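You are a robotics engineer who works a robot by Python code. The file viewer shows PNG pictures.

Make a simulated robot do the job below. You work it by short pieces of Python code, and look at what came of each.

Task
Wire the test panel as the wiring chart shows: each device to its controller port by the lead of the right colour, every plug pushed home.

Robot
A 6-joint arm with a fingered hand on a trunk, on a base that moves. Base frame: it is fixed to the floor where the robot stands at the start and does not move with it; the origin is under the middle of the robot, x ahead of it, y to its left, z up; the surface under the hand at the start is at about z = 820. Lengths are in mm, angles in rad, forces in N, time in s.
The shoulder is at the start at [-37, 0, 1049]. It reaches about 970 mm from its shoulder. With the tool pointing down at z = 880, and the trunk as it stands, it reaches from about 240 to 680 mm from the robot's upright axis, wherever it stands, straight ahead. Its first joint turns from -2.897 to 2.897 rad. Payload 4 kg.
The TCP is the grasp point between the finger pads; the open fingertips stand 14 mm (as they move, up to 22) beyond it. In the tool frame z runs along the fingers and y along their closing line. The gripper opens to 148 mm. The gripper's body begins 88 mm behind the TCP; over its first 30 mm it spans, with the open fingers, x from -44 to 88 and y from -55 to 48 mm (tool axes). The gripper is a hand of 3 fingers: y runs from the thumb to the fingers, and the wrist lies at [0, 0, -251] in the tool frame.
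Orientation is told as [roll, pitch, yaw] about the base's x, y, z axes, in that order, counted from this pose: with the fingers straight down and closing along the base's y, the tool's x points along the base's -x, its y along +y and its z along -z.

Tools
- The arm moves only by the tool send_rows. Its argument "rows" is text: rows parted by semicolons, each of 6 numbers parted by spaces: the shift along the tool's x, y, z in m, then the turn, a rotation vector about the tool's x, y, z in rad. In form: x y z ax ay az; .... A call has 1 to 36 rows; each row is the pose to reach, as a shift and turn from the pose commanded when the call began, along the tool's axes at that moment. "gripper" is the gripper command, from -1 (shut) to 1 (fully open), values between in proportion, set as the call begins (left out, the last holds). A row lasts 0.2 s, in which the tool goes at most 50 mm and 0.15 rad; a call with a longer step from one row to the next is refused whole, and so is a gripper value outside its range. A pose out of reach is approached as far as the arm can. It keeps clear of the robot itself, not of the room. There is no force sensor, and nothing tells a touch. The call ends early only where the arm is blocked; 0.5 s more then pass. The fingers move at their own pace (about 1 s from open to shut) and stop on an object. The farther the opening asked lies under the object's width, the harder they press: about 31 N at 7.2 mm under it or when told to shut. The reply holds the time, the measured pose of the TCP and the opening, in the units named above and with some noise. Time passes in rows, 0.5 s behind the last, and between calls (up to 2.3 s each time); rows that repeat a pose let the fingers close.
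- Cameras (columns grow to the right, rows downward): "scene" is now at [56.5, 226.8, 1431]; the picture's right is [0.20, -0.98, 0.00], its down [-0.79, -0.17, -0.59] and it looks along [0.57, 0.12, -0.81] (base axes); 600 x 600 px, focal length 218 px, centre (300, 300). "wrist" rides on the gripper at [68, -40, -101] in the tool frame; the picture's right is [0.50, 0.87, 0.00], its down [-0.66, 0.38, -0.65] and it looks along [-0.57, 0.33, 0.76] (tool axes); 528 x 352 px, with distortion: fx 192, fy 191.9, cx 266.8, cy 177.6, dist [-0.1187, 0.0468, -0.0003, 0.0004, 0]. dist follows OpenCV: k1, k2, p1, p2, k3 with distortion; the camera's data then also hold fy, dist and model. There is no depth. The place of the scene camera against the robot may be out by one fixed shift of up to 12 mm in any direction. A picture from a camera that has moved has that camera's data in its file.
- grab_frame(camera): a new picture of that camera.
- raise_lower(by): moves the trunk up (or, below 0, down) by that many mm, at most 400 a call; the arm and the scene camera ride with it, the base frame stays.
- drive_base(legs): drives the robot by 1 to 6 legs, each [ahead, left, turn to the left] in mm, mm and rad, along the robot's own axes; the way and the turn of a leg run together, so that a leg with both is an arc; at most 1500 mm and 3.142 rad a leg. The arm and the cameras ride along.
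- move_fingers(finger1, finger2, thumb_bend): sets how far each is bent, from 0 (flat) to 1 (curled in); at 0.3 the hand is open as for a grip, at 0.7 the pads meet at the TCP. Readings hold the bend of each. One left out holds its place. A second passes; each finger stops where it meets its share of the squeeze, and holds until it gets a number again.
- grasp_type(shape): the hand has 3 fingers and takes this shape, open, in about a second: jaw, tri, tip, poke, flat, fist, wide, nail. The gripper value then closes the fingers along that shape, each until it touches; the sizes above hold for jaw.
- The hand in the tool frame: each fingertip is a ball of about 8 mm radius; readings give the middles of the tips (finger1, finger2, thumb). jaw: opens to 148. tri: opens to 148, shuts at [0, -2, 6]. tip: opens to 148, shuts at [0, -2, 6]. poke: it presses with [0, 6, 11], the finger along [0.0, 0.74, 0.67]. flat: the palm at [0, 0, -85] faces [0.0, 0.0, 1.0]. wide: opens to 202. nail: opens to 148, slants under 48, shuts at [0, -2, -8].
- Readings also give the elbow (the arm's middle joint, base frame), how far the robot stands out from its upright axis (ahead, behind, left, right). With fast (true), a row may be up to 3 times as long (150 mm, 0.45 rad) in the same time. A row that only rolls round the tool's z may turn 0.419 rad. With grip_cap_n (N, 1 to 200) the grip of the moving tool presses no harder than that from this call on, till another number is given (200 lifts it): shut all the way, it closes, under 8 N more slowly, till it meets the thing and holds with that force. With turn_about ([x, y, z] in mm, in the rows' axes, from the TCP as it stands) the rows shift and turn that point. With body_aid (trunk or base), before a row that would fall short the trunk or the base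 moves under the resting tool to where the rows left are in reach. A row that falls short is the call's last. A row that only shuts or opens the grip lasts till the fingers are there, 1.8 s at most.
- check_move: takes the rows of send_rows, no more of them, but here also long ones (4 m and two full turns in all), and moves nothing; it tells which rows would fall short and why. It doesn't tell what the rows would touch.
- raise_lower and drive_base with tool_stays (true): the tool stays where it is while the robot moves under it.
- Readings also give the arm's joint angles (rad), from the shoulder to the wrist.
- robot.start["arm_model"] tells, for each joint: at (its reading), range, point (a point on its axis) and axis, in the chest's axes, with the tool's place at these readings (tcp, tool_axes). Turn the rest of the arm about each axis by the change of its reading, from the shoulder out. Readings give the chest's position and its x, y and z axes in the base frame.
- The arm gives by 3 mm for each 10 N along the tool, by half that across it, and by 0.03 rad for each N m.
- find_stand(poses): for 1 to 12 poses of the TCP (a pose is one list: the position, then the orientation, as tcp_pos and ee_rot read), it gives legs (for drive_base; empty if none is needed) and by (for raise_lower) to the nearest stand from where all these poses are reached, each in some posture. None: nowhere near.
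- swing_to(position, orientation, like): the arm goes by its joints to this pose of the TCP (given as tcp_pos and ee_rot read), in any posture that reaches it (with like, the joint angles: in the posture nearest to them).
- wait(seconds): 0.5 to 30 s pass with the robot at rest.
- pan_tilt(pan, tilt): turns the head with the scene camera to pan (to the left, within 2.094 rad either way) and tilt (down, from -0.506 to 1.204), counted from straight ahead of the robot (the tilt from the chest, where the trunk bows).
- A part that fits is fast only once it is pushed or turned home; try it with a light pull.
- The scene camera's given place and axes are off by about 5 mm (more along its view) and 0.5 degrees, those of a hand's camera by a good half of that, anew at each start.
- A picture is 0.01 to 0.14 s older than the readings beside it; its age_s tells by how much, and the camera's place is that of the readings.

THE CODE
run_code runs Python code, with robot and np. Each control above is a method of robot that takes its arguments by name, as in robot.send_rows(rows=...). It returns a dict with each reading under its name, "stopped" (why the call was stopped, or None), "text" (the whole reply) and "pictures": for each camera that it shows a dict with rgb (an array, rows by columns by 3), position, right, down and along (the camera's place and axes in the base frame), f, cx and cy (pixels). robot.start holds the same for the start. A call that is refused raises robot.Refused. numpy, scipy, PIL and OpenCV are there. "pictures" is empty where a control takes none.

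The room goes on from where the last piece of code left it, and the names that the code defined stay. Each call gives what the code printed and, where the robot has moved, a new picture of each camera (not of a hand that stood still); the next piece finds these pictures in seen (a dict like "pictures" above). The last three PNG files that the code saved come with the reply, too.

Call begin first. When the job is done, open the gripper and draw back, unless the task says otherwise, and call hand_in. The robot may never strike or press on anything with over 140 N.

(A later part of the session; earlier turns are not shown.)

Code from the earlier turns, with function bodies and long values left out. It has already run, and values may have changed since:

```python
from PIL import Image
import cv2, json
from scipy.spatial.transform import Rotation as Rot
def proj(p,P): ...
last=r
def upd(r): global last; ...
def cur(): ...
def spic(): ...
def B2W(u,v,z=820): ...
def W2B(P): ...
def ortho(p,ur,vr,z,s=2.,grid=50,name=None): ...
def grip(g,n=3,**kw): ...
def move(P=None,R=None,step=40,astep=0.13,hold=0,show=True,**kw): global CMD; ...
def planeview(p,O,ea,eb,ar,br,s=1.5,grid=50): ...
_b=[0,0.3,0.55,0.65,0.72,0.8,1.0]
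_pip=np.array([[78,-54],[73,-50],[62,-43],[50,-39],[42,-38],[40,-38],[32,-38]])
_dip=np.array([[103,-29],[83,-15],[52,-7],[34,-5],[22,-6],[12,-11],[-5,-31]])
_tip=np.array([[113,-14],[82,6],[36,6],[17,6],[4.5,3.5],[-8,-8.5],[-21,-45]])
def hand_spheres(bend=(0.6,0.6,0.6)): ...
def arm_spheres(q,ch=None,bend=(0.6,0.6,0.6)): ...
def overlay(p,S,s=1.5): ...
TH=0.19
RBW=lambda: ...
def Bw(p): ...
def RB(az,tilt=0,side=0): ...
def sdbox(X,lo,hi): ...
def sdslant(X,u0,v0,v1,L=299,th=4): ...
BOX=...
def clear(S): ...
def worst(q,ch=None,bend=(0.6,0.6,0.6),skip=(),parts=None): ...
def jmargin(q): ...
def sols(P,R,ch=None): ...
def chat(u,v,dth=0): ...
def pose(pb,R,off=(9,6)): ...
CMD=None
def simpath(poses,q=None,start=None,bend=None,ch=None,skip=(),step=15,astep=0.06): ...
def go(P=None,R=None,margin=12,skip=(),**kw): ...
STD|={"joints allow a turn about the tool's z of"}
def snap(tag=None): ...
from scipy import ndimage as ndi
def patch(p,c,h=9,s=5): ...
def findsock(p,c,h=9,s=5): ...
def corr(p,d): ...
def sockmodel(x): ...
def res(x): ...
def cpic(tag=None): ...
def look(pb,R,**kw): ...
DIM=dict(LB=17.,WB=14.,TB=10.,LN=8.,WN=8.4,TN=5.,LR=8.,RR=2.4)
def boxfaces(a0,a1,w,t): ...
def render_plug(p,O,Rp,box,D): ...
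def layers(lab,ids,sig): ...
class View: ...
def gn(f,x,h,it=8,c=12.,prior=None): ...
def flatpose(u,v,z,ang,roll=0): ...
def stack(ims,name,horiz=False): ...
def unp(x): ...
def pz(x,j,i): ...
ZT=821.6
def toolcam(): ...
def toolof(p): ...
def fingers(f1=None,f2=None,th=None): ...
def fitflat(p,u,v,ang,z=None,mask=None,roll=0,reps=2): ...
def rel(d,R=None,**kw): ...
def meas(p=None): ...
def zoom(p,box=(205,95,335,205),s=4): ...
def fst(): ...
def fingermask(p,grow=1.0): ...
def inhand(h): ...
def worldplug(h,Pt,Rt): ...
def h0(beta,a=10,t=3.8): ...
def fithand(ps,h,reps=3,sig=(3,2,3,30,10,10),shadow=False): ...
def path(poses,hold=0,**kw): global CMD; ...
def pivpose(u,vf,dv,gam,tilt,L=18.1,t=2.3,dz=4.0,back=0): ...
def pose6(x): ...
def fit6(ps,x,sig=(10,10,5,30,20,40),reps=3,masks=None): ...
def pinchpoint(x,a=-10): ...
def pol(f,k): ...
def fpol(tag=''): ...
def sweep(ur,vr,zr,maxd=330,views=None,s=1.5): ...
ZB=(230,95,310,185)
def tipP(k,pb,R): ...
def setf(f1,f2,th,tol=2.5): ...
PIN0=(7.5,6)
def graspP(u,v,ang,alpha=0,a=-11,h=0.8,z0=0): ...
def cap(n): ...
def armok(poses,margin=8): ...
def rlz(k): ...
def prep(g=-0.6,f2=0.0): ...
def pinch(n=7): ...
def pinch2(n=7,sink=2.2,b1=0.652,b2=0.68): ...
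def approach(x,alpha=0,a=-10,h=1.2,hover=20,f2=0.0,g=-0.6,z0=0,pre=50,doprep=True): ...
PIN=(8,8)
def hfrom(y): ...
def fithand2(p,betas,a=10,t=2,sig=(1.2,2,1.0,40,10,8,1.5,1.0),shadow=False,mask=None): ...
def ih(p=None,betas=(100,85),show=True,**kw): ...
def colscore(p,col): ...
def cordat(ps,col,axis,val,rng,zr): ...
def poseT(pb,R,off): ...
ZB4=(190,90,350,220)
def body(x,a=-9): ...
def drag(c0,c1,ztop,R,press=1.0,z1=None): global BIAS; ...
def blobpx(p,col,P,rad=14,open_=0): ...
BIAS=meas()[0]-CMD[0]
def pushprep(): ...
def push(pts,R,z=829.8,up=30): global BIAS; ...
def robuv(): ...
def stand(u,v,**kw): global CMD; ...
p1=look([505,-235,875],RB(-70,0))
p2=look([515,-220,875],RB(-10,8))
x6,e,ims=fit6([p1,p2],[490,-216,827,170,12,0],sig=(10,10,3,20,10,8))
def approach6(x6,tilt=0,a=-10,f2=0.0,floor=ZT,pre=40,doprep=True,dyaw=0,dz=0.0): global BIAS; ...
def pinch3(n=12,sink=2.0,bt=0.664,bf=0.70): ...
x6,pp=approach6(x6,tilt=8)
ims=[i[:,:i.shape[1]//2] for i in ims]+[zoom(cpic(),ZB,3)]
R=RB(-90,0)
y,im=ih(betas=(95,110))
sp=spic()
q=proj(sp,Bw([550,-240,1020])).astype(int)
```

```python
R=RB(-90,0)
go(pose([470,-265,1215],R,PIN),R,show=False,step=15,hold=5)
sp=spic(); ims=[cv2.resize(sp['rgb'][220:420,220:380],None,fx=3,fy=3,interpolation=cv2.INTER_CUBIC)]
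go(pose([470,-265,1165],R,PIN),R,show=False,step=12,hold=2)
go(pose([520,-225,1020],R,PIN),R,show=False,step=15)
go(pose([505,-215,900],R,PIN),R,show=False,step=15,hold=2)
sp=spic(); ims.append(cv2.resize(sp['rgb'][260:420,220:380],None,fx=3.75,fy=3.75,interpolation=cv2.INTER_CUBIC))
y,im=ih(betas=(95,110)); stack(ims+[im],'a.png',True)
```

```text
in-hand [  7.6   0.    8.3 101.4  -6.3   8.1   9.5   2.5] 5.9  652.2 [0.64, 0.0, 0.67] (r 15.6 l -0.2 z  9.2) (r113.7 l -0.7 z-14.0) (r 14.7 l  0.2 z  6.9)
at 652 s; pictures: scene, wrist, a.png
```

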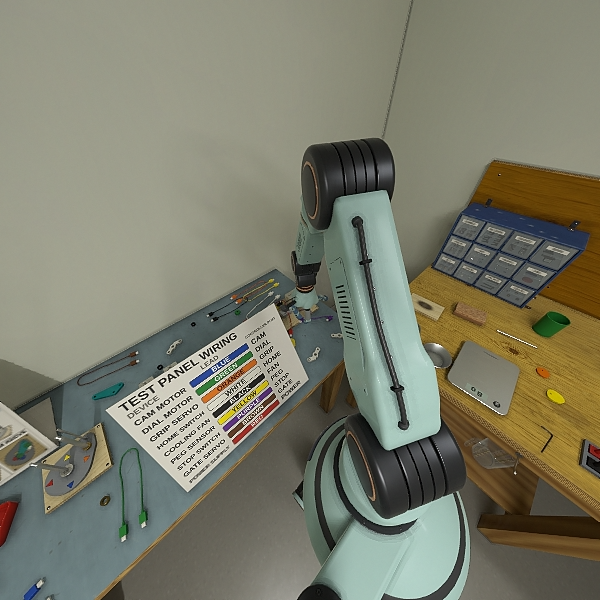

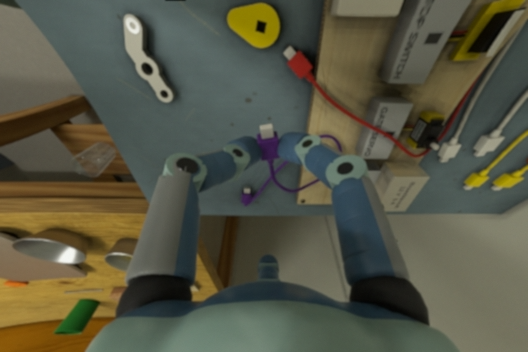

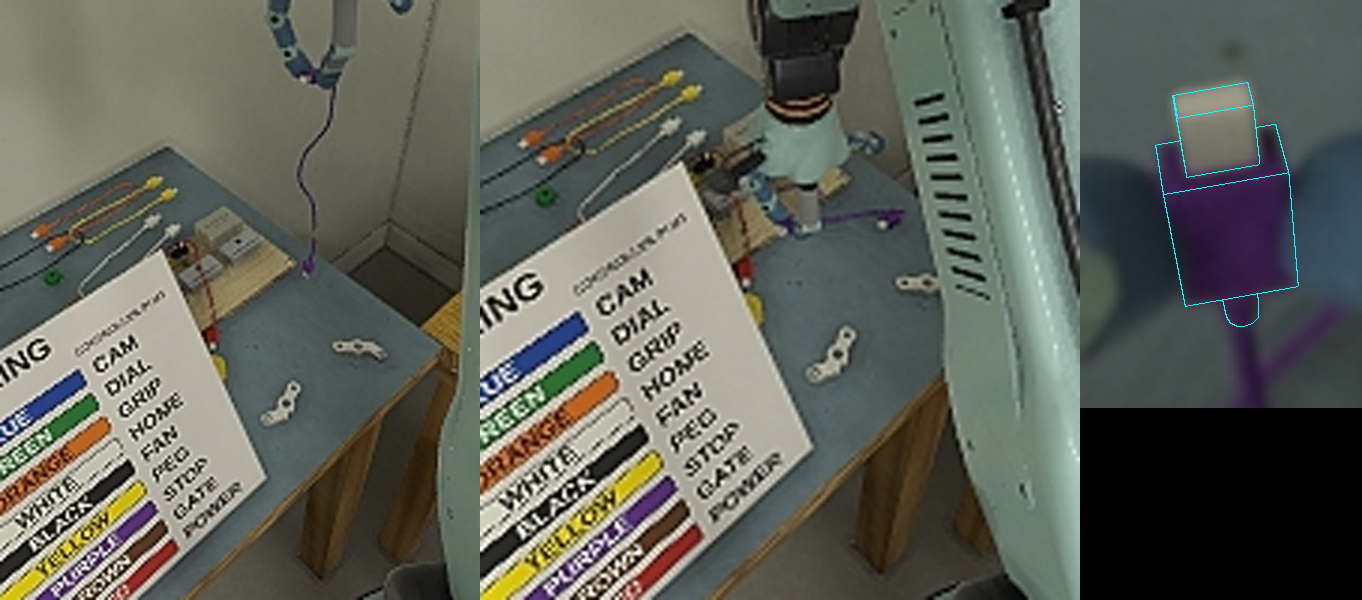

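```python
R=RB(-90,-6)
go(pose([497,-215,850],R,PIN)-BIAS,R,show=False,step=15,hold=1,margin=3); BIAS=meas()[0]-CMD[0]
move(pose([497,-215,829.8],R,PIN)-BIAS,R,show=False,step=3,hold=2)
rel([0,0,12],step=4,hold=1,show=False); y,im=ih(betas=(85,95)); ims=[im]
go(pose([572,-195,880],RB(-90,0),PIN)-BIAS,RB(-90,0),show=False,step=15)
stand(165,0,tool_stays=True)
R=RB(-90,44)
go(pose([572,-175,880],R,PIN)-BIAS,R,show=False)
go(pose([572,-160,870],R,PIN)-BIAS,R,hold=2,margin=2,show=False)
p=cpic(); BIAS=meas(p)[0]-CMD[0]; y,im=ih(p,betas=(85,95)); ims.append(im)
stack(ims,'a.png',True)
```

```text
in-hand [  9.3  -0.4   9.1 104.8 -13.6   8.8  10.4   2.2] 5.7  657.2 [0.63, 0.0, 0.68] (r 16.5 l -4.1 z  9.4) (r113.7 l -0.7 z-14.0) (r 14.6 l -0.5 z  7.3)
stand [160.2  -0.8   0.2] None []
in-hand [10.8  0.2  7.8 84.8 17.5  5.9 10.8  1.4] 16.7  664.3 [0.63, 0.0, 0.68] (r 17.9 l -5.0 z 10.0) (r113.7 l -0.7 z-14.0) (r 14.6 l -0.5 z  7.3)
at 664 s; pictures: scene, wrist, a.png
```

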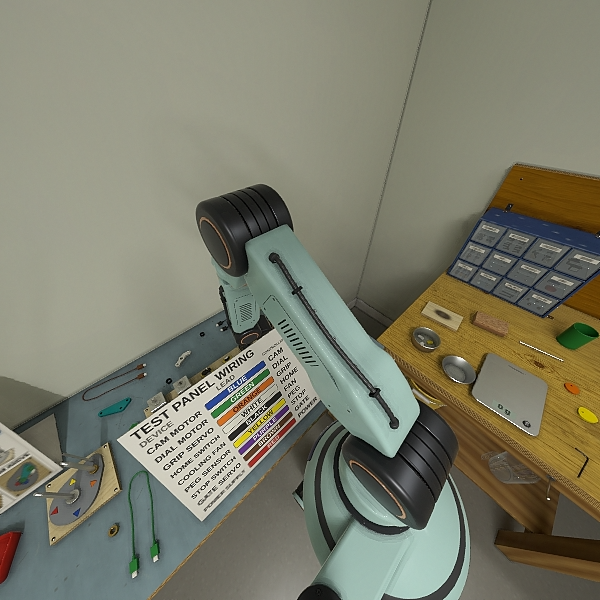

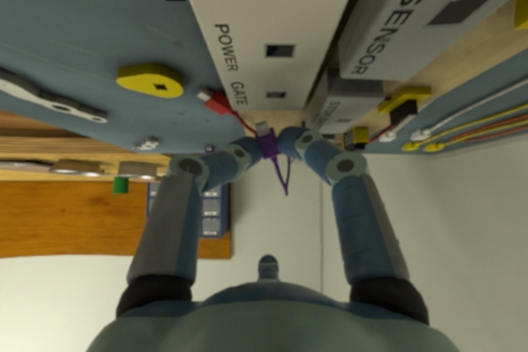

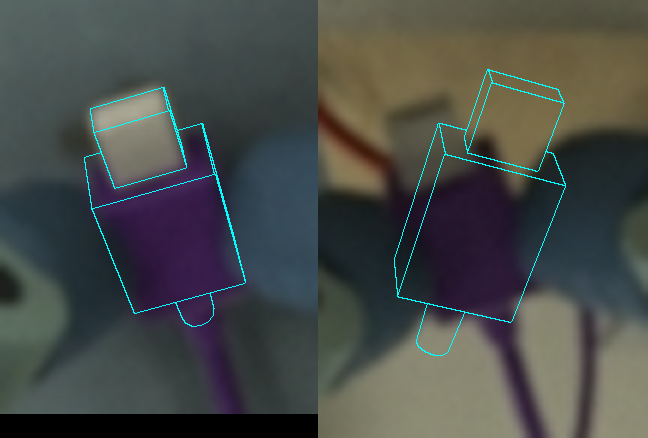

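```python
go(pose([572,-190,890],RB(-90,10),PIN)-BIAS,RB(-90,10),show=False,step=15)
stand(90,0,tool_stays=True)
R=RB(-15,8)
go(pose([545,-262,880],R,PIN)-BIAS,R,show=False,step=15)
go(pose([497,-262,845],R,PIN)-BIAS,R,show=False,step=10,margin=2)
move(pose([497,-262,832],R,PIN)-BIAS,R,show=False,step=5,hold=1)
cap(200); fingers(0.6,None,0.6); upd(robot.wait(seconds=0.7)); rel([0,0,45],step=12,show=False)
prep(-0.2,0.2)
p1=look([540,-260,920],RB(-90,-20))
ortho(p1,(420,700),(-390,-130),835,3.5,grid=20,name='a.png');
```

```text
Traceback (most recent call last):
  File "code87", line 2, in <module>
    go(pose([572,-190,890],RB(-90,10),PIN)-BIAS,RB(-90,10),show=False,step=15)
    ~~^^^^^^^^^^^^^^^^^^^^^^^^^^^^^^^^^^^^^^^^^^^^^^^^^^^^^^^^^^^^^^^^^^^^^^^^
  File "code23", line 17, in go
    if not s['ok'] or s['clear'][0]<margin: raise RuntimeError('path check: %s'%s)
                                            ^^^^^^^^^^^^^^^^^^^^^^^^^^^^^^^^^^^^^^
RuntimeError: path check: {'ok': np.True_, 'why': '', 'q': array([ 0.4,  0.6,  0. ,  2. , -0.4,  0.4,  0.5]), 'clear': (10.3, 'devs', 'finger'), 'jm': np.float64(0.46), 'dq': np.float64(0.2)}
at 664 s; pictures: none, as the robot has not moved
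```

```python
rel([0,0,15],show=False)
go(pose([572,-190,895],RB(-90,10),PIN)-BIAS,RB(-90,10),show=False,step=15)
stand(90,0,tool_stays=True)
R=RB(-15,8)
go(pose([545,-262,885],R,PIN)-BIAS,R,show=False,step=15)
go(pose([497,-262,850],R,PIN)-BIAS,R,show=False,step=10,margin=2)
move(pose([497,-262,832],R,PIN)-BIAS,R,show=False,step=5,hold=1)
cap(200); fingers(0.6,None,0.6); upd(robot.wait(seconds=0.7)); rel([0,0,45],step=12,show=False)
prep(-0.2,0.2)
p1=look([540,-260,920],RB(-90,-20))
ortho(p1,(420,700),(-390,-130),835,3.5,grid=20,name='a.png');
```

```text
stand [91.7 -0.6  0.2] None []
at 685 s; pictures: scene, wrist, a.png
```

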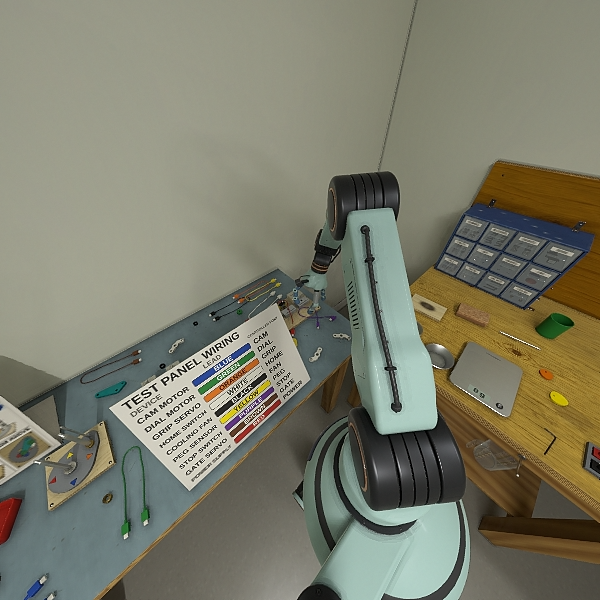

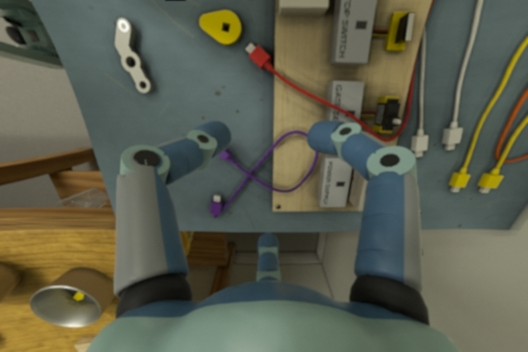

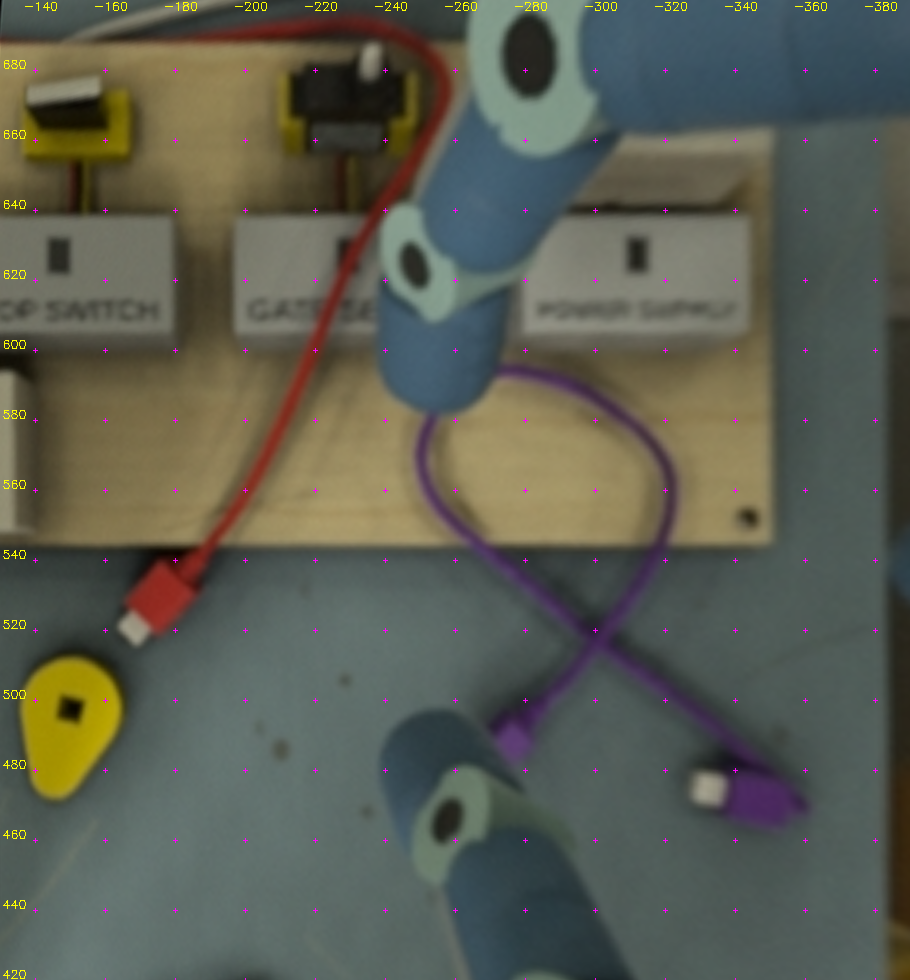

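```python
p2=look([570,-225,890],RB(-100,0)); p3=look([555,-215,890],RB(-20,0))
def trace(ps,col,P0,d0,n=8,step=8,w=6):
    """follow a cord from P0 (bench) along d0"""
    sc=[cv2.GaussianBlur(colscore(p,col),(0,0),0.7) for p in ps]; ms=[fingermask(p,2) for p in ps]
    P=np.array(P0,float); d=np.array(d0,float); d/=np.linalg.norm(d); out=[]
    for i in range(n):
        c=P+d*step if i else P; a=np.cross(d,[0,0,1.]); a/=np.linalg.norm(a); b=np.cross(a,d)
        g=np.arange(-w,w+.1,0.4); A,B_=np.meshgrid(g,g); X=c+A.ravel()[:,None]*a+B_.ravel()[:,None]*b; Xw=B2W(X[:,0],X[:,1],X[:,2])
        S=np.ones(len(X));k=0
        for p,s_,m in zip(ps,sc,ms):
            q0=proj(p,Bw(c)).astype(int)
            if not(0<=q0[0]<528 and 0<=q0[1]<290) or not m[q0[1],q0[0]]: continue
            q=proj(p,Xw); S*=ndi.map_coordinates(s_,[q[:,1],q[:,0]],order=1)+0.02; k+=1
        S*=np.exp(-(A.ravel()**2+B_.ravel()**2)/(2*(w*1.2)**2)); wt=np.clip(S-0.7*S.max(),0,None); Pn=(X*wt[:,None]).sum(0)/wt.sum()
        if i: d=0.5*d+0.5*(Pn-P)/np.linalg.norm(Pn-P); d/=np.linalg.norm(d)
        P=Pn; out.append(np.r_[P,k,S.max()**(1/max(k,1))])
    return np.array(out)
T_=trace([p1,p2,p3],'red',[545,-184,839],[0.75,-0.6,0.3],n=9); print(T_)
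x6,e,ims=fit6([p2,p3],[523,-165,828,140,25,0],sig=(10,10,3,20,10,8)); print(x6,e)
stack([zoom(p2,(150,0,400,200),3),zoom(p3,(170,20,420,220),3)]+[i[:,:i.shape[1]//2] for i in ims[:1]],'a.png',True)
```

```text
[[ 543.6 -187.4  835.6    3.     0.7]
 [ 549.  -192.5  838.9    3.     0.4]
 [ 554.4 -197.2  842.6    3.     0.5]
 [ 560.6 -201.4  845.6    3.     0.5]
 [ 567.2 -205.4  847.8    3.     0.5]
 [ 574.2 -209.1  849.6    3.     0.5]
 [ 581.4 -212.5  851.1    3.     0.5]
 [ 588.6 -216.   852.     3.     0.6]
 [ 596.  -219.1  852.6    3.     0.6]]
[ 524.6 -168.6  826.8  137.1   15.1   -6.6] 7.46071057486863
at 689 s; pictures: scene, wrist, a.png
```

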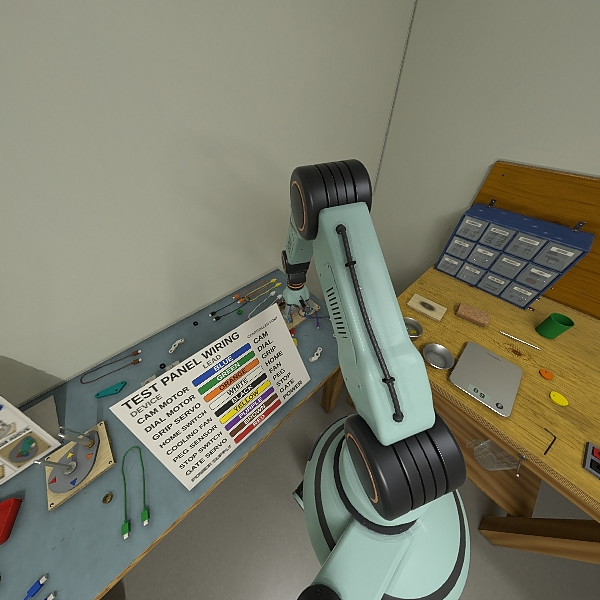

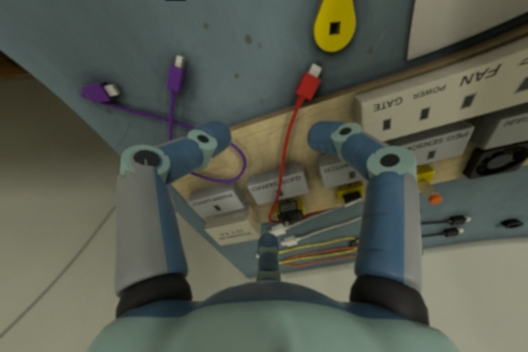

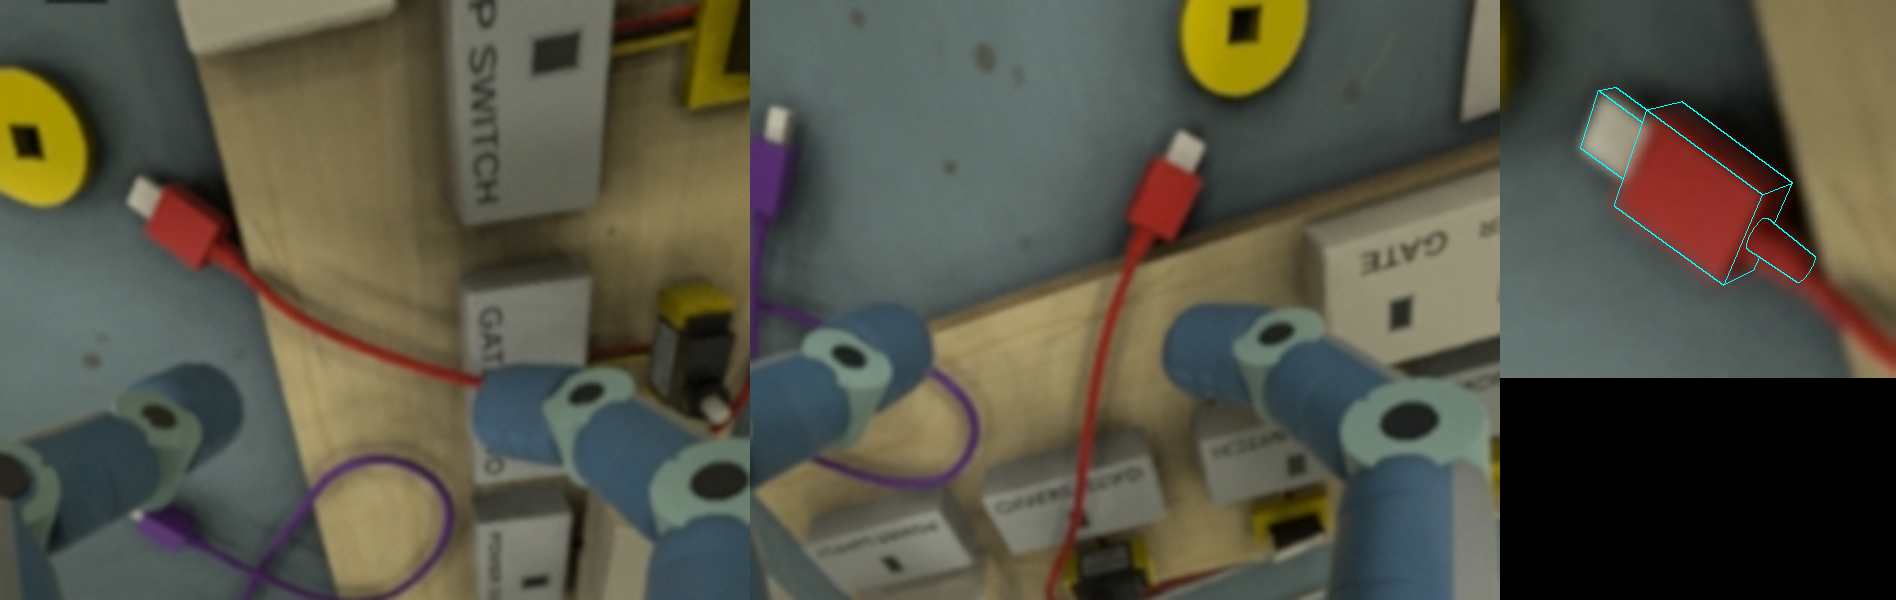

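```python
print(DIM)
p=cpic(); s=spic()
Image.fromarray(cv2.resize(p['rgb'],None,fx=2.5,fy=2.5,interpolation=cv2.INTER_CUBIC)).save('a.png')
Image.fromarray(cv2.resize(s['rgb'],None,fx=2,fy=2,interpolation=cv2.INTER_CUBIC)).save('b.png')
print(last['text'])
```

```text
{'LB': 18.0, 'WB': 13.8, 'TB': 8.6, 'LN': 8.1, 'WN': 8.1, 'TN': 4.0, 'LR': 8.0, 'RR': 2.4}
t: 688.7
tcp_pos: [586.4, -107.8, 890.4]
ee_rot: [0.003, -0.003, -0.68]
width: 50.0
shape: fingers
bend: [0.54, 0.2, 0.54]
fingertips: [[32.5, 19.7, 6.2], [-81.0, 46.8, 0.2], [-0.3, -37.8, 6.3]]
joint angles: [0.44, 0.717, 0.0, 1.765, 0.059, 0.592, -1.183]
elbow: [367.8, -46.2, 1404.6]
joints allow a turn about the tool's z of: [4.189, -1.745]
trunk travel left (down, up): [-314.0, 3.0]
robot x, y, heading: [90.0, 16.7, 0.197]
stands out: [562.0, 260.0, 359.0, 276.0]
chest position: [54.2, 11.8, 1168.1]
chest axes: [[0.9784, 0.1938, -0.0724], [-0.1943, 0.9809, 0.0], [0.071, 0.0141, 0.9974]]
head pan, tilt: [-0.75, 0.799]
at 689 s; pictures: a.png, b.png
```

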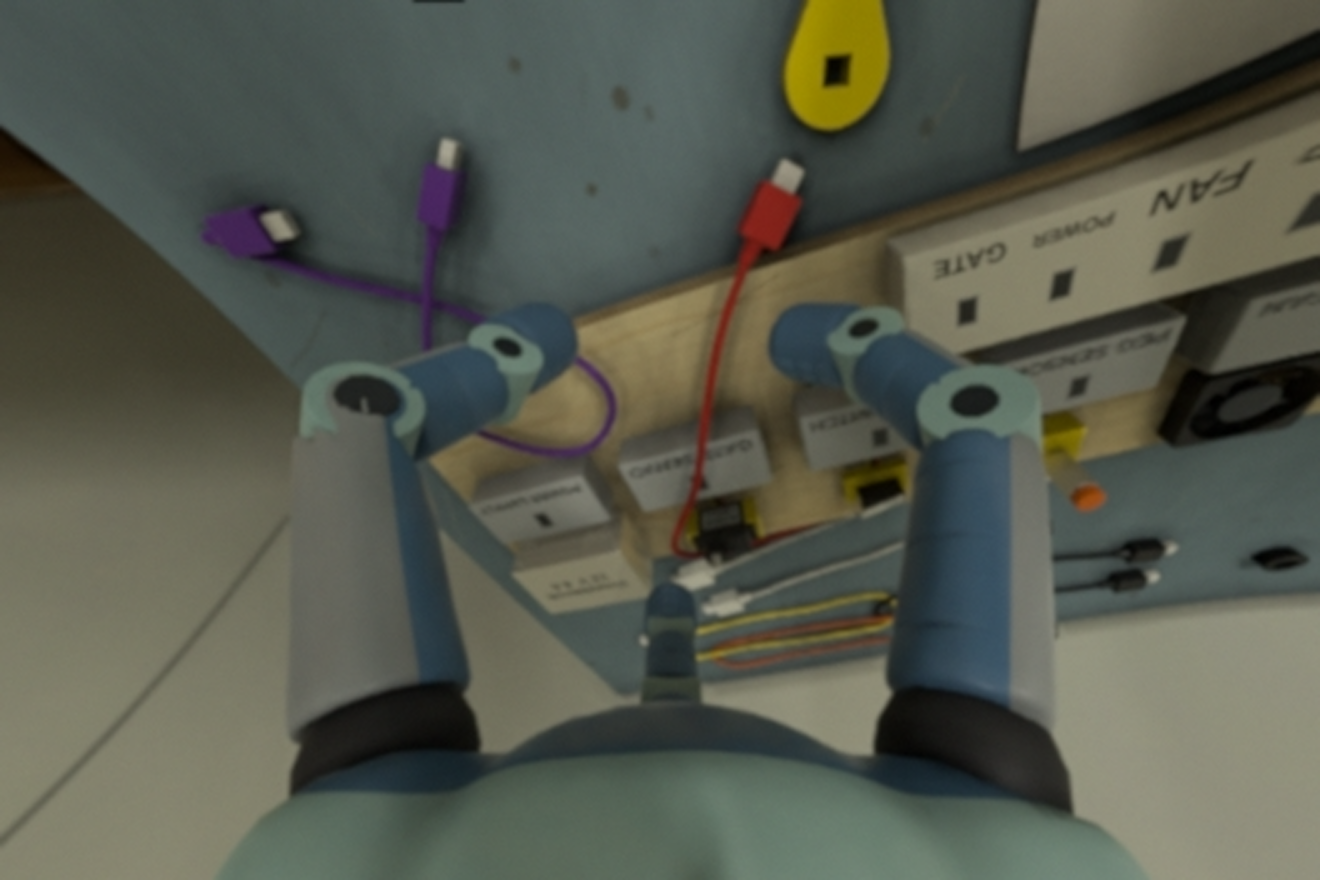

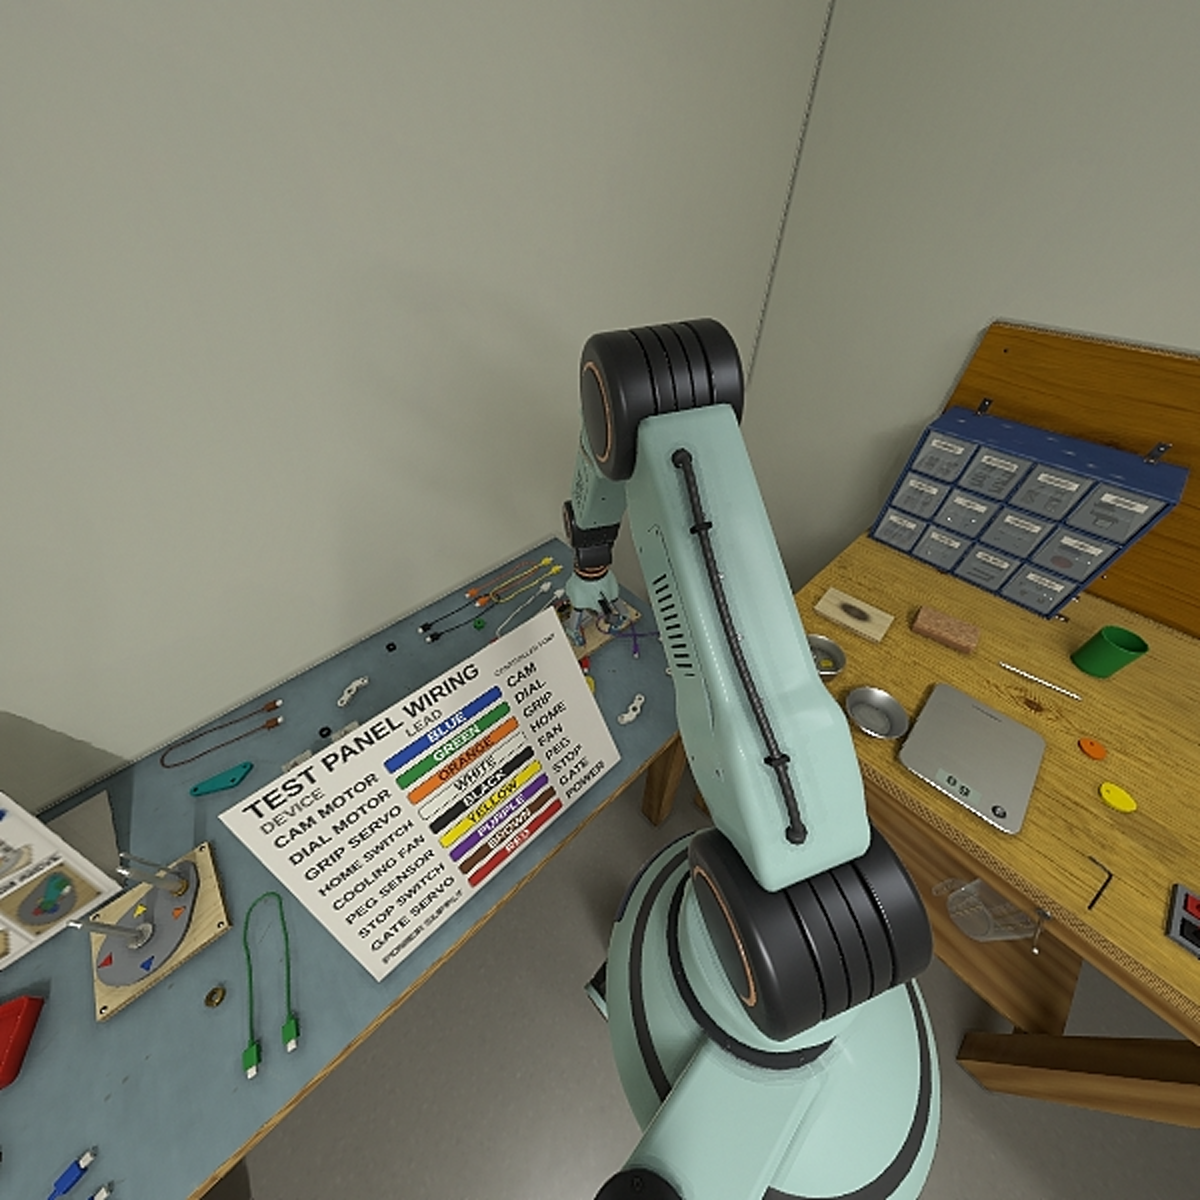

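```python
print(BOX); print(_b,_tip,_dip,_pip)
def RL(thaz,lean,odd=2,roll=0):
    """odd finger points outward to azimuth thaz (bench, deg); lean>0: the hand leans away from the odd finger (pair low)"""
    az=thaz+{2:120,1:0,0:-120}[odd]; a=np.radians(thaz)+TH
    return Rot.from_rotvec(np.array([np.cos(a),np.sin(a),0])*np.radians(roll)).as_matrix()@Rot.from_rotvec(np.array([np.sin(a),-np.cos(a),0])*np.radians(lean)).as_matrix()@RB(az)
R=RL(-90,28); print(RBW().T@R)
for (u,v) in [(165,0),(165,-60)]:
    ch=chat(u,v)
    for nm,pb,R in [('yel',[795,-306,832],RL(-90,28)),('yel2',[835,-306,832],RL(-90,28)),('dPEG+',[621,-76,870],RL(90,-25)),('dPEG-',[621,-76,870],RL(-90,-25)),('cPEG+',[574,30,870],RL(90,-25)),('cPEG-',[574,30,870],RL(-90,-25))]:
        P=poseT(pb,R,[0,0,6])
        print((u,v),nm,[(np.round(q,2).tolist(),round(jmargin(q),2),worst(q,ch,(0.65,0.65,0.7),parts=[0,1,2,3,4,5,6,7])) for q in sols(P,R,ch)])
```

```text
{'table': ([316, -395, 780], [900, 1700, 820]), 'wall': ([898, -2000, 0], [1000, 2000, 3000]), 'board': ([544, -357, 820], [691, 357, 835]), 'ctrl': ([548, -140, 820], [592, 141, 853]), 'devs': ([599, -335, 820], [633, 335, 853]), 'motors': ([645, 205, 820], [692, 328, 895]), 'psu': ([644, -336, 820], [692, -272, 870]), 'strut1': ([400, -20, 820], [470, -4, 990]), 'strut1b': ([470, -20, 820], [530, -4, 910]), 'strut2': ([400, 232, 820], [470, 250, 990]), 'strut2b': ([470, 232, 820], [530, 250, 910]), 'camstand': ([530, 450, 820], [690, 600, 960]), 'camchart': ([640, 560, 820], [900, 1050, 1090]), 'rbench': ([-1500, -1100, 780], [360, -400, 900]), 'pegb': ([651, -89, 820], [677, -63, 848]), 'pegc': ([657, -82, 820], [670, -69, 877]), 'sw1': ([653, 58, 820], [674, 94, 856]), 'sw2': ([653, -170, 820], [674, -134, 856]), 'sv1': ([653, 133, 820], [674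, 171, 869]), 'sv2': ([653, -247, 820], [674, -209, 869]), 'fan': ([642, -21, 820], [685, 21, 847])}
[0, 0.3, 0.55, 0.65, 0.72, 0.8, 1.0] [[113.  -14. ]
 [ 82.    6. ]
 [ 36.    6. ]
 [ 17.    6. ]
 [  4.5   3.5]
 [ -8.   -8.5]
 [-21.  -45. ]] [[103 -29]
 [ 83 -15]
 [ 52  -7]
 [ 34  -5]
 [ 22  -6]
 [ 12 -11]
 [ -5 -31]] [[ 78 -54]
 [ 73 -50]
 [ 62 -43]
 [ 50 -39]
 [ 42 -38]
 [ 40 -38]
 [ 32 -38]]
[[-1.  -0.  -0. ]
 [-0.   0.9 -0.5]
 [ 0.  -0.5 -0.9]]
(165, 0) yel [([0.28, 1.19, 0.0, 0.98, -0.61, 0.86, -1.46], np.float64(0.87), (1.4, 'table', 'finger')), ([0.28, 1.19, 0.0, 0.98, 2.53, -0.86, 1.69], np.float64(0.33), (1.4, 'table', 'finger'))]
(165, 0) yel2 [([0.27, 1.36, 0.0, 0.61, -0.53, 1.03, -1.58], np.float64(0.57), (1.4, 'table', 'finger')), ([0.27, 1.36, 0.0, 0.61, 2.61, -1.03, 1.57], np.float64(0.25), (1.4, 'table', 'finger'))]
(165, 0) dPEG+ [([-0.07, 0.71, 0.0, 1.95, -0.84, 0.61, 2.38], np.float64(0.62), (3.5, 'pegc', 'finger')), ([-0.07, 0.71, 0.0, 1.95, 2.3, -0.61, -0.76], np.float64(0.56), (3.5, 'pegc', 'finger'))]
(165, 0) dPEG- [([0.38, 0.77, 0.0, 1.82, 0.64, 0.77, -2.48], np.float64(0.52), (3.2, 'pegc', 'finger')), ([0.38, 0.77, 0.0, 1.82, -2.5, -0.77, 0.66], np.float64(0.36), (3.2, 'pegc', 'finger'))]
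(165, 0) cPEG+ [([-0.32, 0.68, 0.0, 2.04, -0.78, 0.65, 2.58], np.float64(0.42), (6.5, 'ctrl', 'finger')), ([-0.32, 0.68, 0.0, 2.04, 2.37, -0.65, -0.56], np.float64(0.5), (6.5, 'ctrl', 'finger'))]
(165, 0) cPEG- [([0.19, 0.66, 0.0, 2.09, 0.87, 0.59, -2.56], np.float64(0.44), (6.5, 'ctrl', 'finger')), ([0.19, 0.66, 0.0, 2.09, -2.27, -0.59, 0.58], np.float64(0.47), (6.5, 'ctrl', 'finger'))]
(165, -60) yel [([0.19, 1.15, 0.0, 1.07, -0.64, 0.85, -1.34], np.float64(0.91), (1.4, 'table', 'finger')), ([0.19, 1.15, 0.0, 1.08, 2.5, -0.85, 1.8], np.float64(0.36), (1.4, 'table', 'finger'))]
(165, -60) yel2 [([0.18, 1.29, 0.0, 0.77, -0.56, 1.0, -1.45], np.float64(0.73), (1.4, 'table', 'finger')), ([0.18, 1.29, 0.0, 0.77, 2.58, -1.0, 1.69], np.float64(0.28), (1.4, 'table', 'finger'))]
(165, -60) dPEG+ [([-0.19, 0.72, 0.0, 1.92, -0.76, 0.67, 2.43], np.float64(0.57), (3.5, 'pegc', 'finger')), ([-0.19, 0.72, 0.0, 1.92, 2.38, -0.67, -0.71], np.float64(0.49), (3.5, 'pegc', 'finger'))]
(165, -60) dPEG- [([0.26, 0.73, 0.0, 1.89, 0.72, 0.7, -2.45], np.float64(0.55), (3.2, 'pegc', 'finger')), ([0.26, 0.73, 0.0, 1.89, -2.42, -0.7, 0.69], np.float64(0.44), (3.2, 'pegc', 'finger'))]
(165, -60) cPEG+ [([-0.44, 0.71, 0.0, 1.96, -0.67, 0.72, 2.6], np.float64(0.41), (6.5, 'ctrl', 'finger')), ([-0.44, 0.71, 0.0, 1.96, 2.47, -0.72, -0.54], np.float64(0.4), (6.5, 'ctrl', 'finger'))]
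(165, -60) cPEG- [([0.05, 0.65, 0.0, 2.12, 0.97, 0.54, -2.53], np.float64(0.45), (6.5, 'ctrl', 'finger')), ([0.05, 0.65, 0.0, 2.12, -2.17, -0.54, 0.62], np.float64(0.45), (6.5, 'ctrl', 'finger'))]
at 689 s; pictures: none, as the robot has not moved
```

```python
go(Bw([600,-230,990]),RB(0,0),show=False)
grip(-0.6,4,grip_cap_n=200)
stand(165,-40)
R=RL(-90,6)
go(poseT([795,-300,900],R,[0,0,6]),R,hold=2)
p=cpic()
Image.fromarray(cv2.resize(p['rgb'],None,fx=2.5,fy=2.5,interpolation=cv2.INTER_CUBIC)).save('a.png')
ortho(p,(700,880),(-400,-180),826,s=4,grid=20,name='b.png')
print(last['joint angles'],last['fingertips'])
```

```text
stand [165.5 -38.5   0.2] None []
t 695.5 tcp [835.9, -143.4, 907.6] rot [-0.104, -0.004, 0.188] w 29.8 q [0.354, 1.072, 0.0, 0.93, -0.082, 1.037, -1.881] stop None
  err [-1.3  0.4  1.6] [ 1. -4. -2.] mrad
[0.354, 1.072, 0.0, 0.93, -0.082, 1.037, -1.881] [[20.3, 11.1, 6.0], [-20.3, 10.5, 6.0], [-0.2, -21.0, 6.1]]
at 695 s; pictures: scene, wrist, a.png, b.png
```

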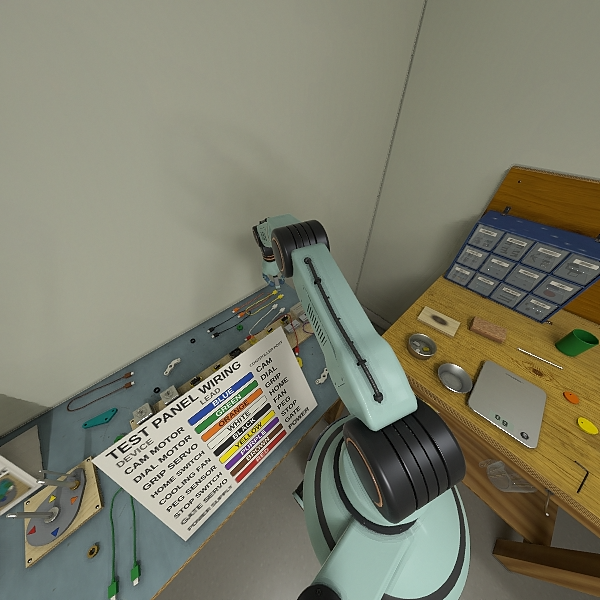

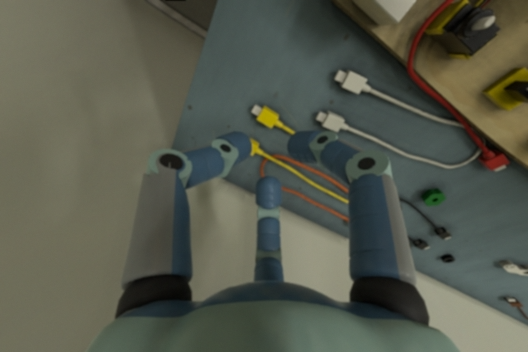

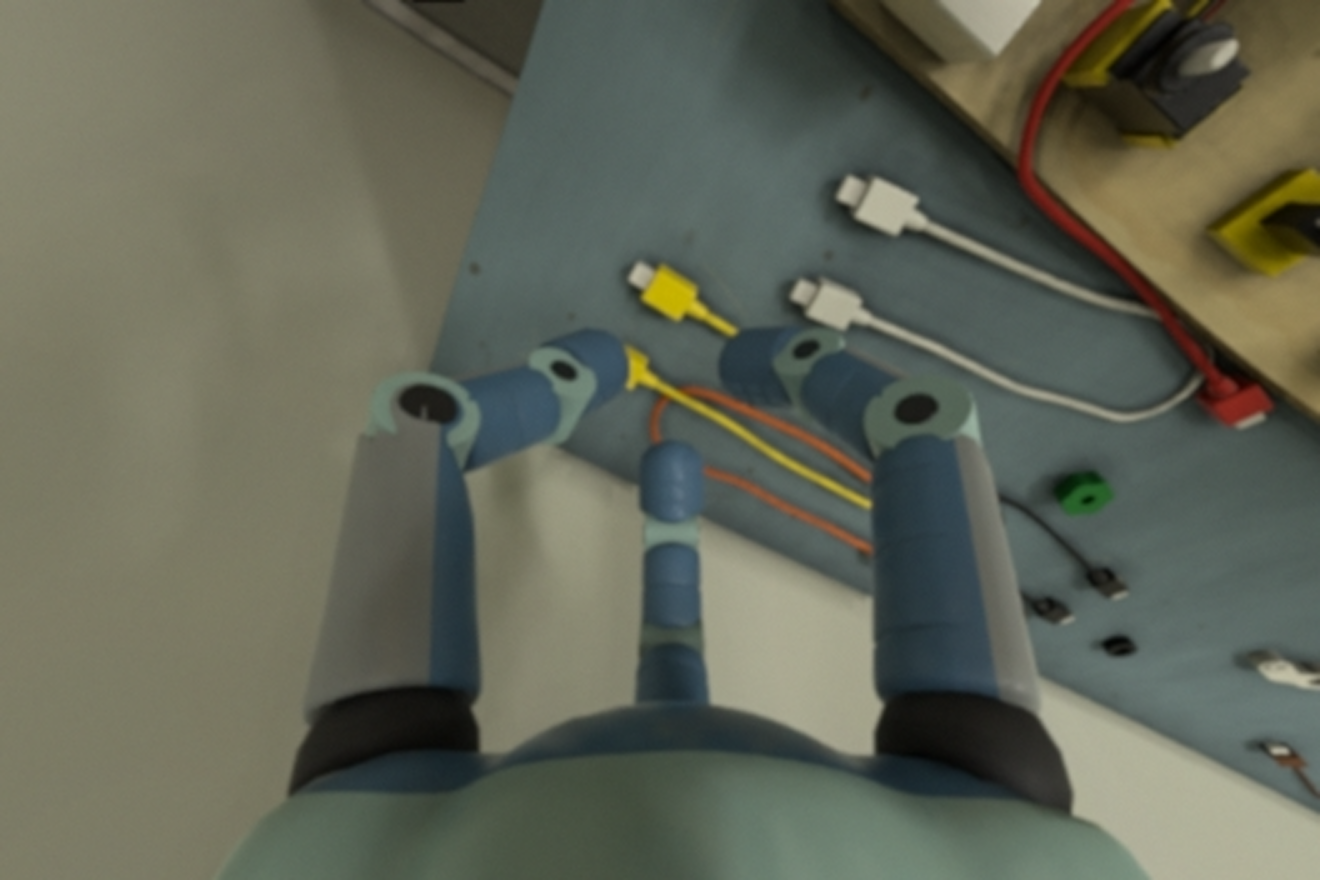

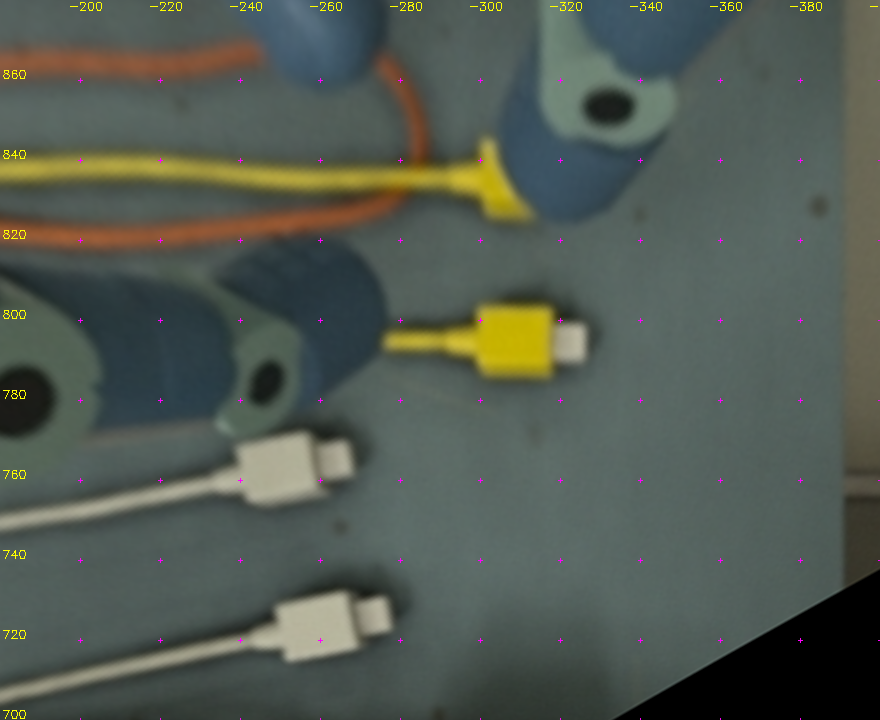

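```python
x,e,im=fitflat(p,794.5,-318,-90,mask=fingermask(p)); print(x,e)
def flippose(x,lean=4,s=28,h=8.2,floor=ZT):
    R=RL(x[2],lean); d=np.array([np.cos(np.radians(x[2])),np.sin(np.radians(x[2]))])
    return poseT([*(np.array(x[:2])-d*s),floor+h],R,[0,4,6]),R
fingers(0.66,0.66,0.56); upd(robot.wait(seconds=0.5)); print(last['fingertips'])
P,R=flippose(x)
go(P+[0,0,35],R,hold=2,show=False)
p=cpic(); x2,e,im2=fitflat(p,*x,mask=fingermask(p)); print(x2,e)
BIAS=meas(p)[0]-CMD[0]; print(BIAS, toolof(p)[0]-CMD[0])
P,R=flippose(x2)
Pt,Rt=toolof(p); d=P-Pt; d[2]=P[2]-meas(p)[0][2]
rel(d+[0,0,8],R,step=10,hold=2,show=False)
p2=cpic(); print('tips',[np.round(W2B(meas(p2)[0]+meas(p2)[1]@np.array(f)),1) for f in last['fingertips']])
ZT5=(195,85,345,215)
stack([zoom(p,ZT5,5),zoom(p2,ZT5,5)],'a.png',True); stack([im,im2],'b.png')
```

```text
[ 794.6 -318.3  -90.8] 8.081188153120012
[[13.4, 7.2, 6.2], [-13.2, 8.7, 6.3], [0.7, -34.0, 6.1]]
[ 795.6 -318.   -90.7] 7.594216659111948
[-0.3  0.4  1.4] [-0.3  0.8  0.7]
tips [array([ 782.9, -286.6,  837.3]), array([ 809.6, -285.4,  837.2]), array([ 795.1, -327.8,  840.4])]
at 699 s; pictures: scene, wrist, a.png, b.png
```

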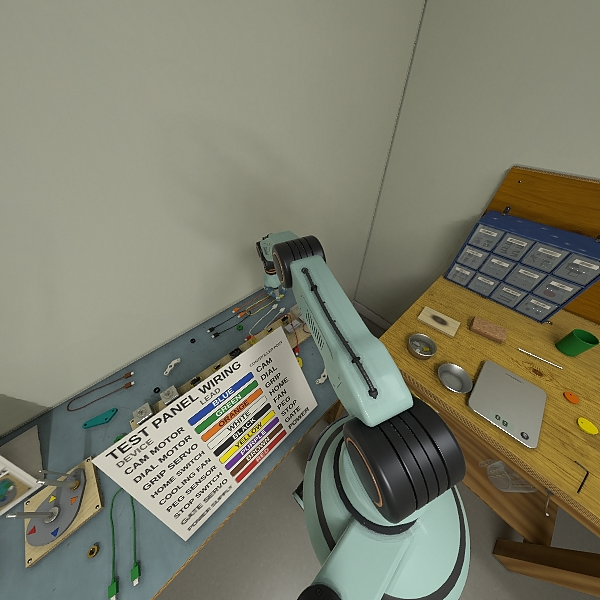

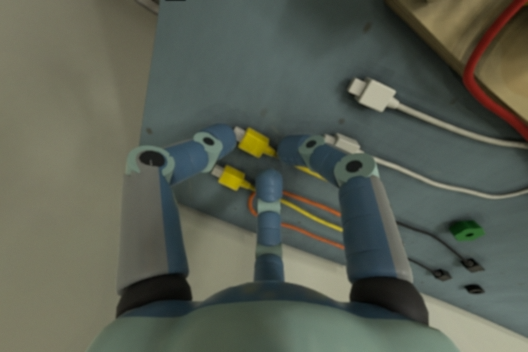

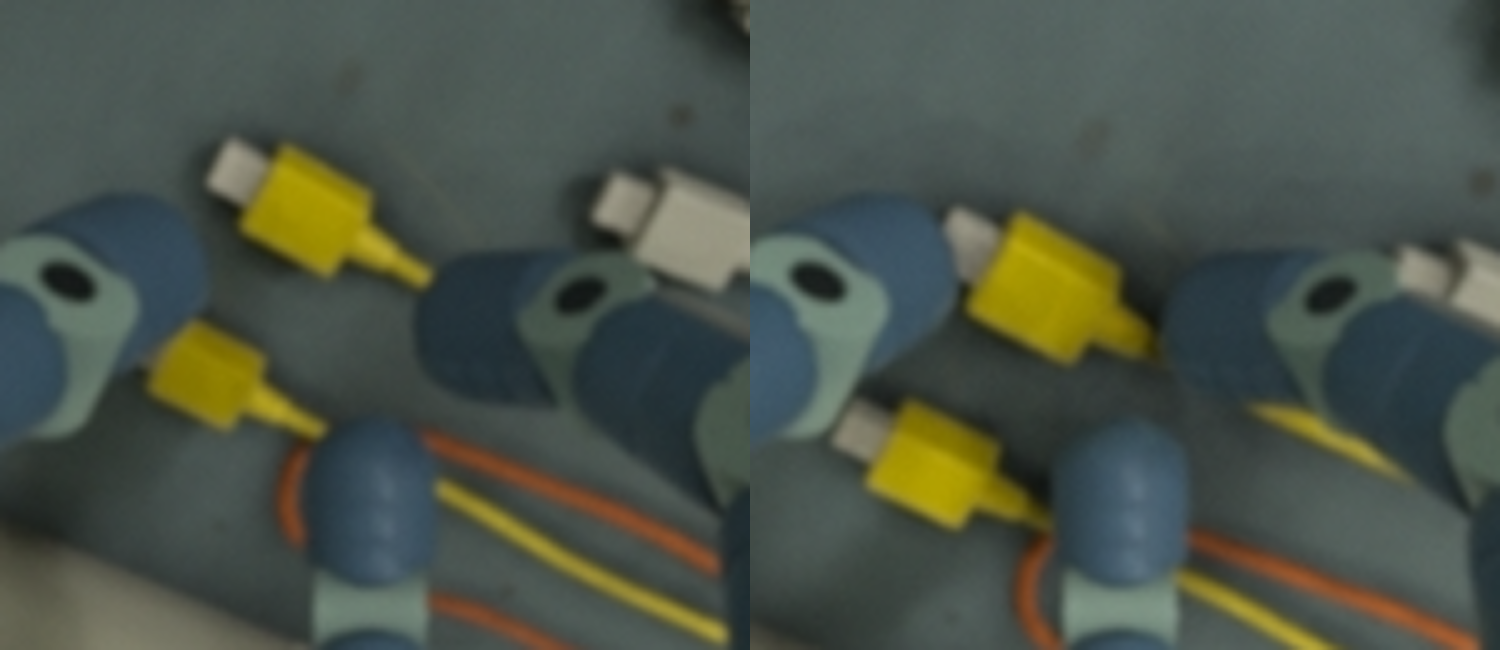

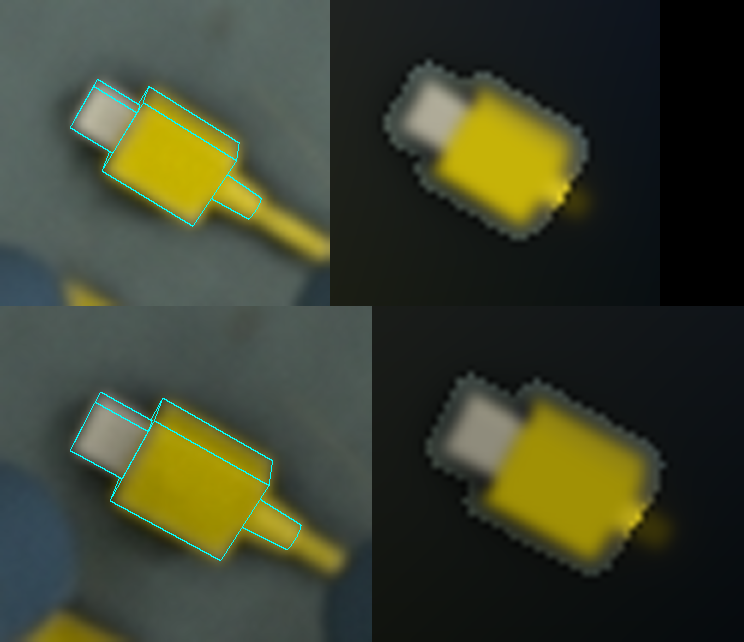

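```python
def tipsB(p=None):
    Pt,Rt=meas(p); return np.array([W2B(Pt+Rt@np.array(f)) for f in last['fingertips']])
ims=[]
for dz in (3.5,1.5,1.5,1.5):
    rel([0,0,-dz],step=2,hold=1,show=False); p=cpic(); T=tipsB(p)
    x6,e,_=fit6([p],[*x2[:2],ZT+4.3,x2[2],5,0],sig=(3,3,2,5,15,5))
    print(np.round(T[:,2]-ZT,1),last['fingertips'],x6,round(e,1)); ims.append(zoom(p,(205,105,325,205),6))
stack([np.hstack(ims[:2]),np.hstack(ims[2:])],'a.png')
```

```text
[11.7 11.6 14.7] [[13.4, 7.2, 6.2], [-13.2, 8.7, 6.3], [0.7, -34.0, 6.1]] [ 796.2 -317.9  824.8  -93.    -3.     5.2] 6.6
[11.1 10.9 14. ] [[13.4, 7.2, 6.2], [-13.2, 8.7, 6.3], [0.7, -34.0, 6.1]] [ 796.2 -316.7  825.1  -93.4   -3.3    5.5] 7.0
[ 9.3  9.2 12.4] [[13.4, 7.2, 6.2], [-13.2, 8.7, 6.3], [0.7, -34.0, 6.1]] [ 798.  -317.8  825.   -92.     0.2    5.4] 7.4
[ 7.9  7.8 11. ] [[13.4, 7.2, 6.2], [-13.2, 8.7, 6.3], [0.7, -34.0, 6.1]] [ 797.4 -318.2  823.   -92.2    7.     1.8] 7.2
at 701 s; pictures: scene, wrist, a.png
```

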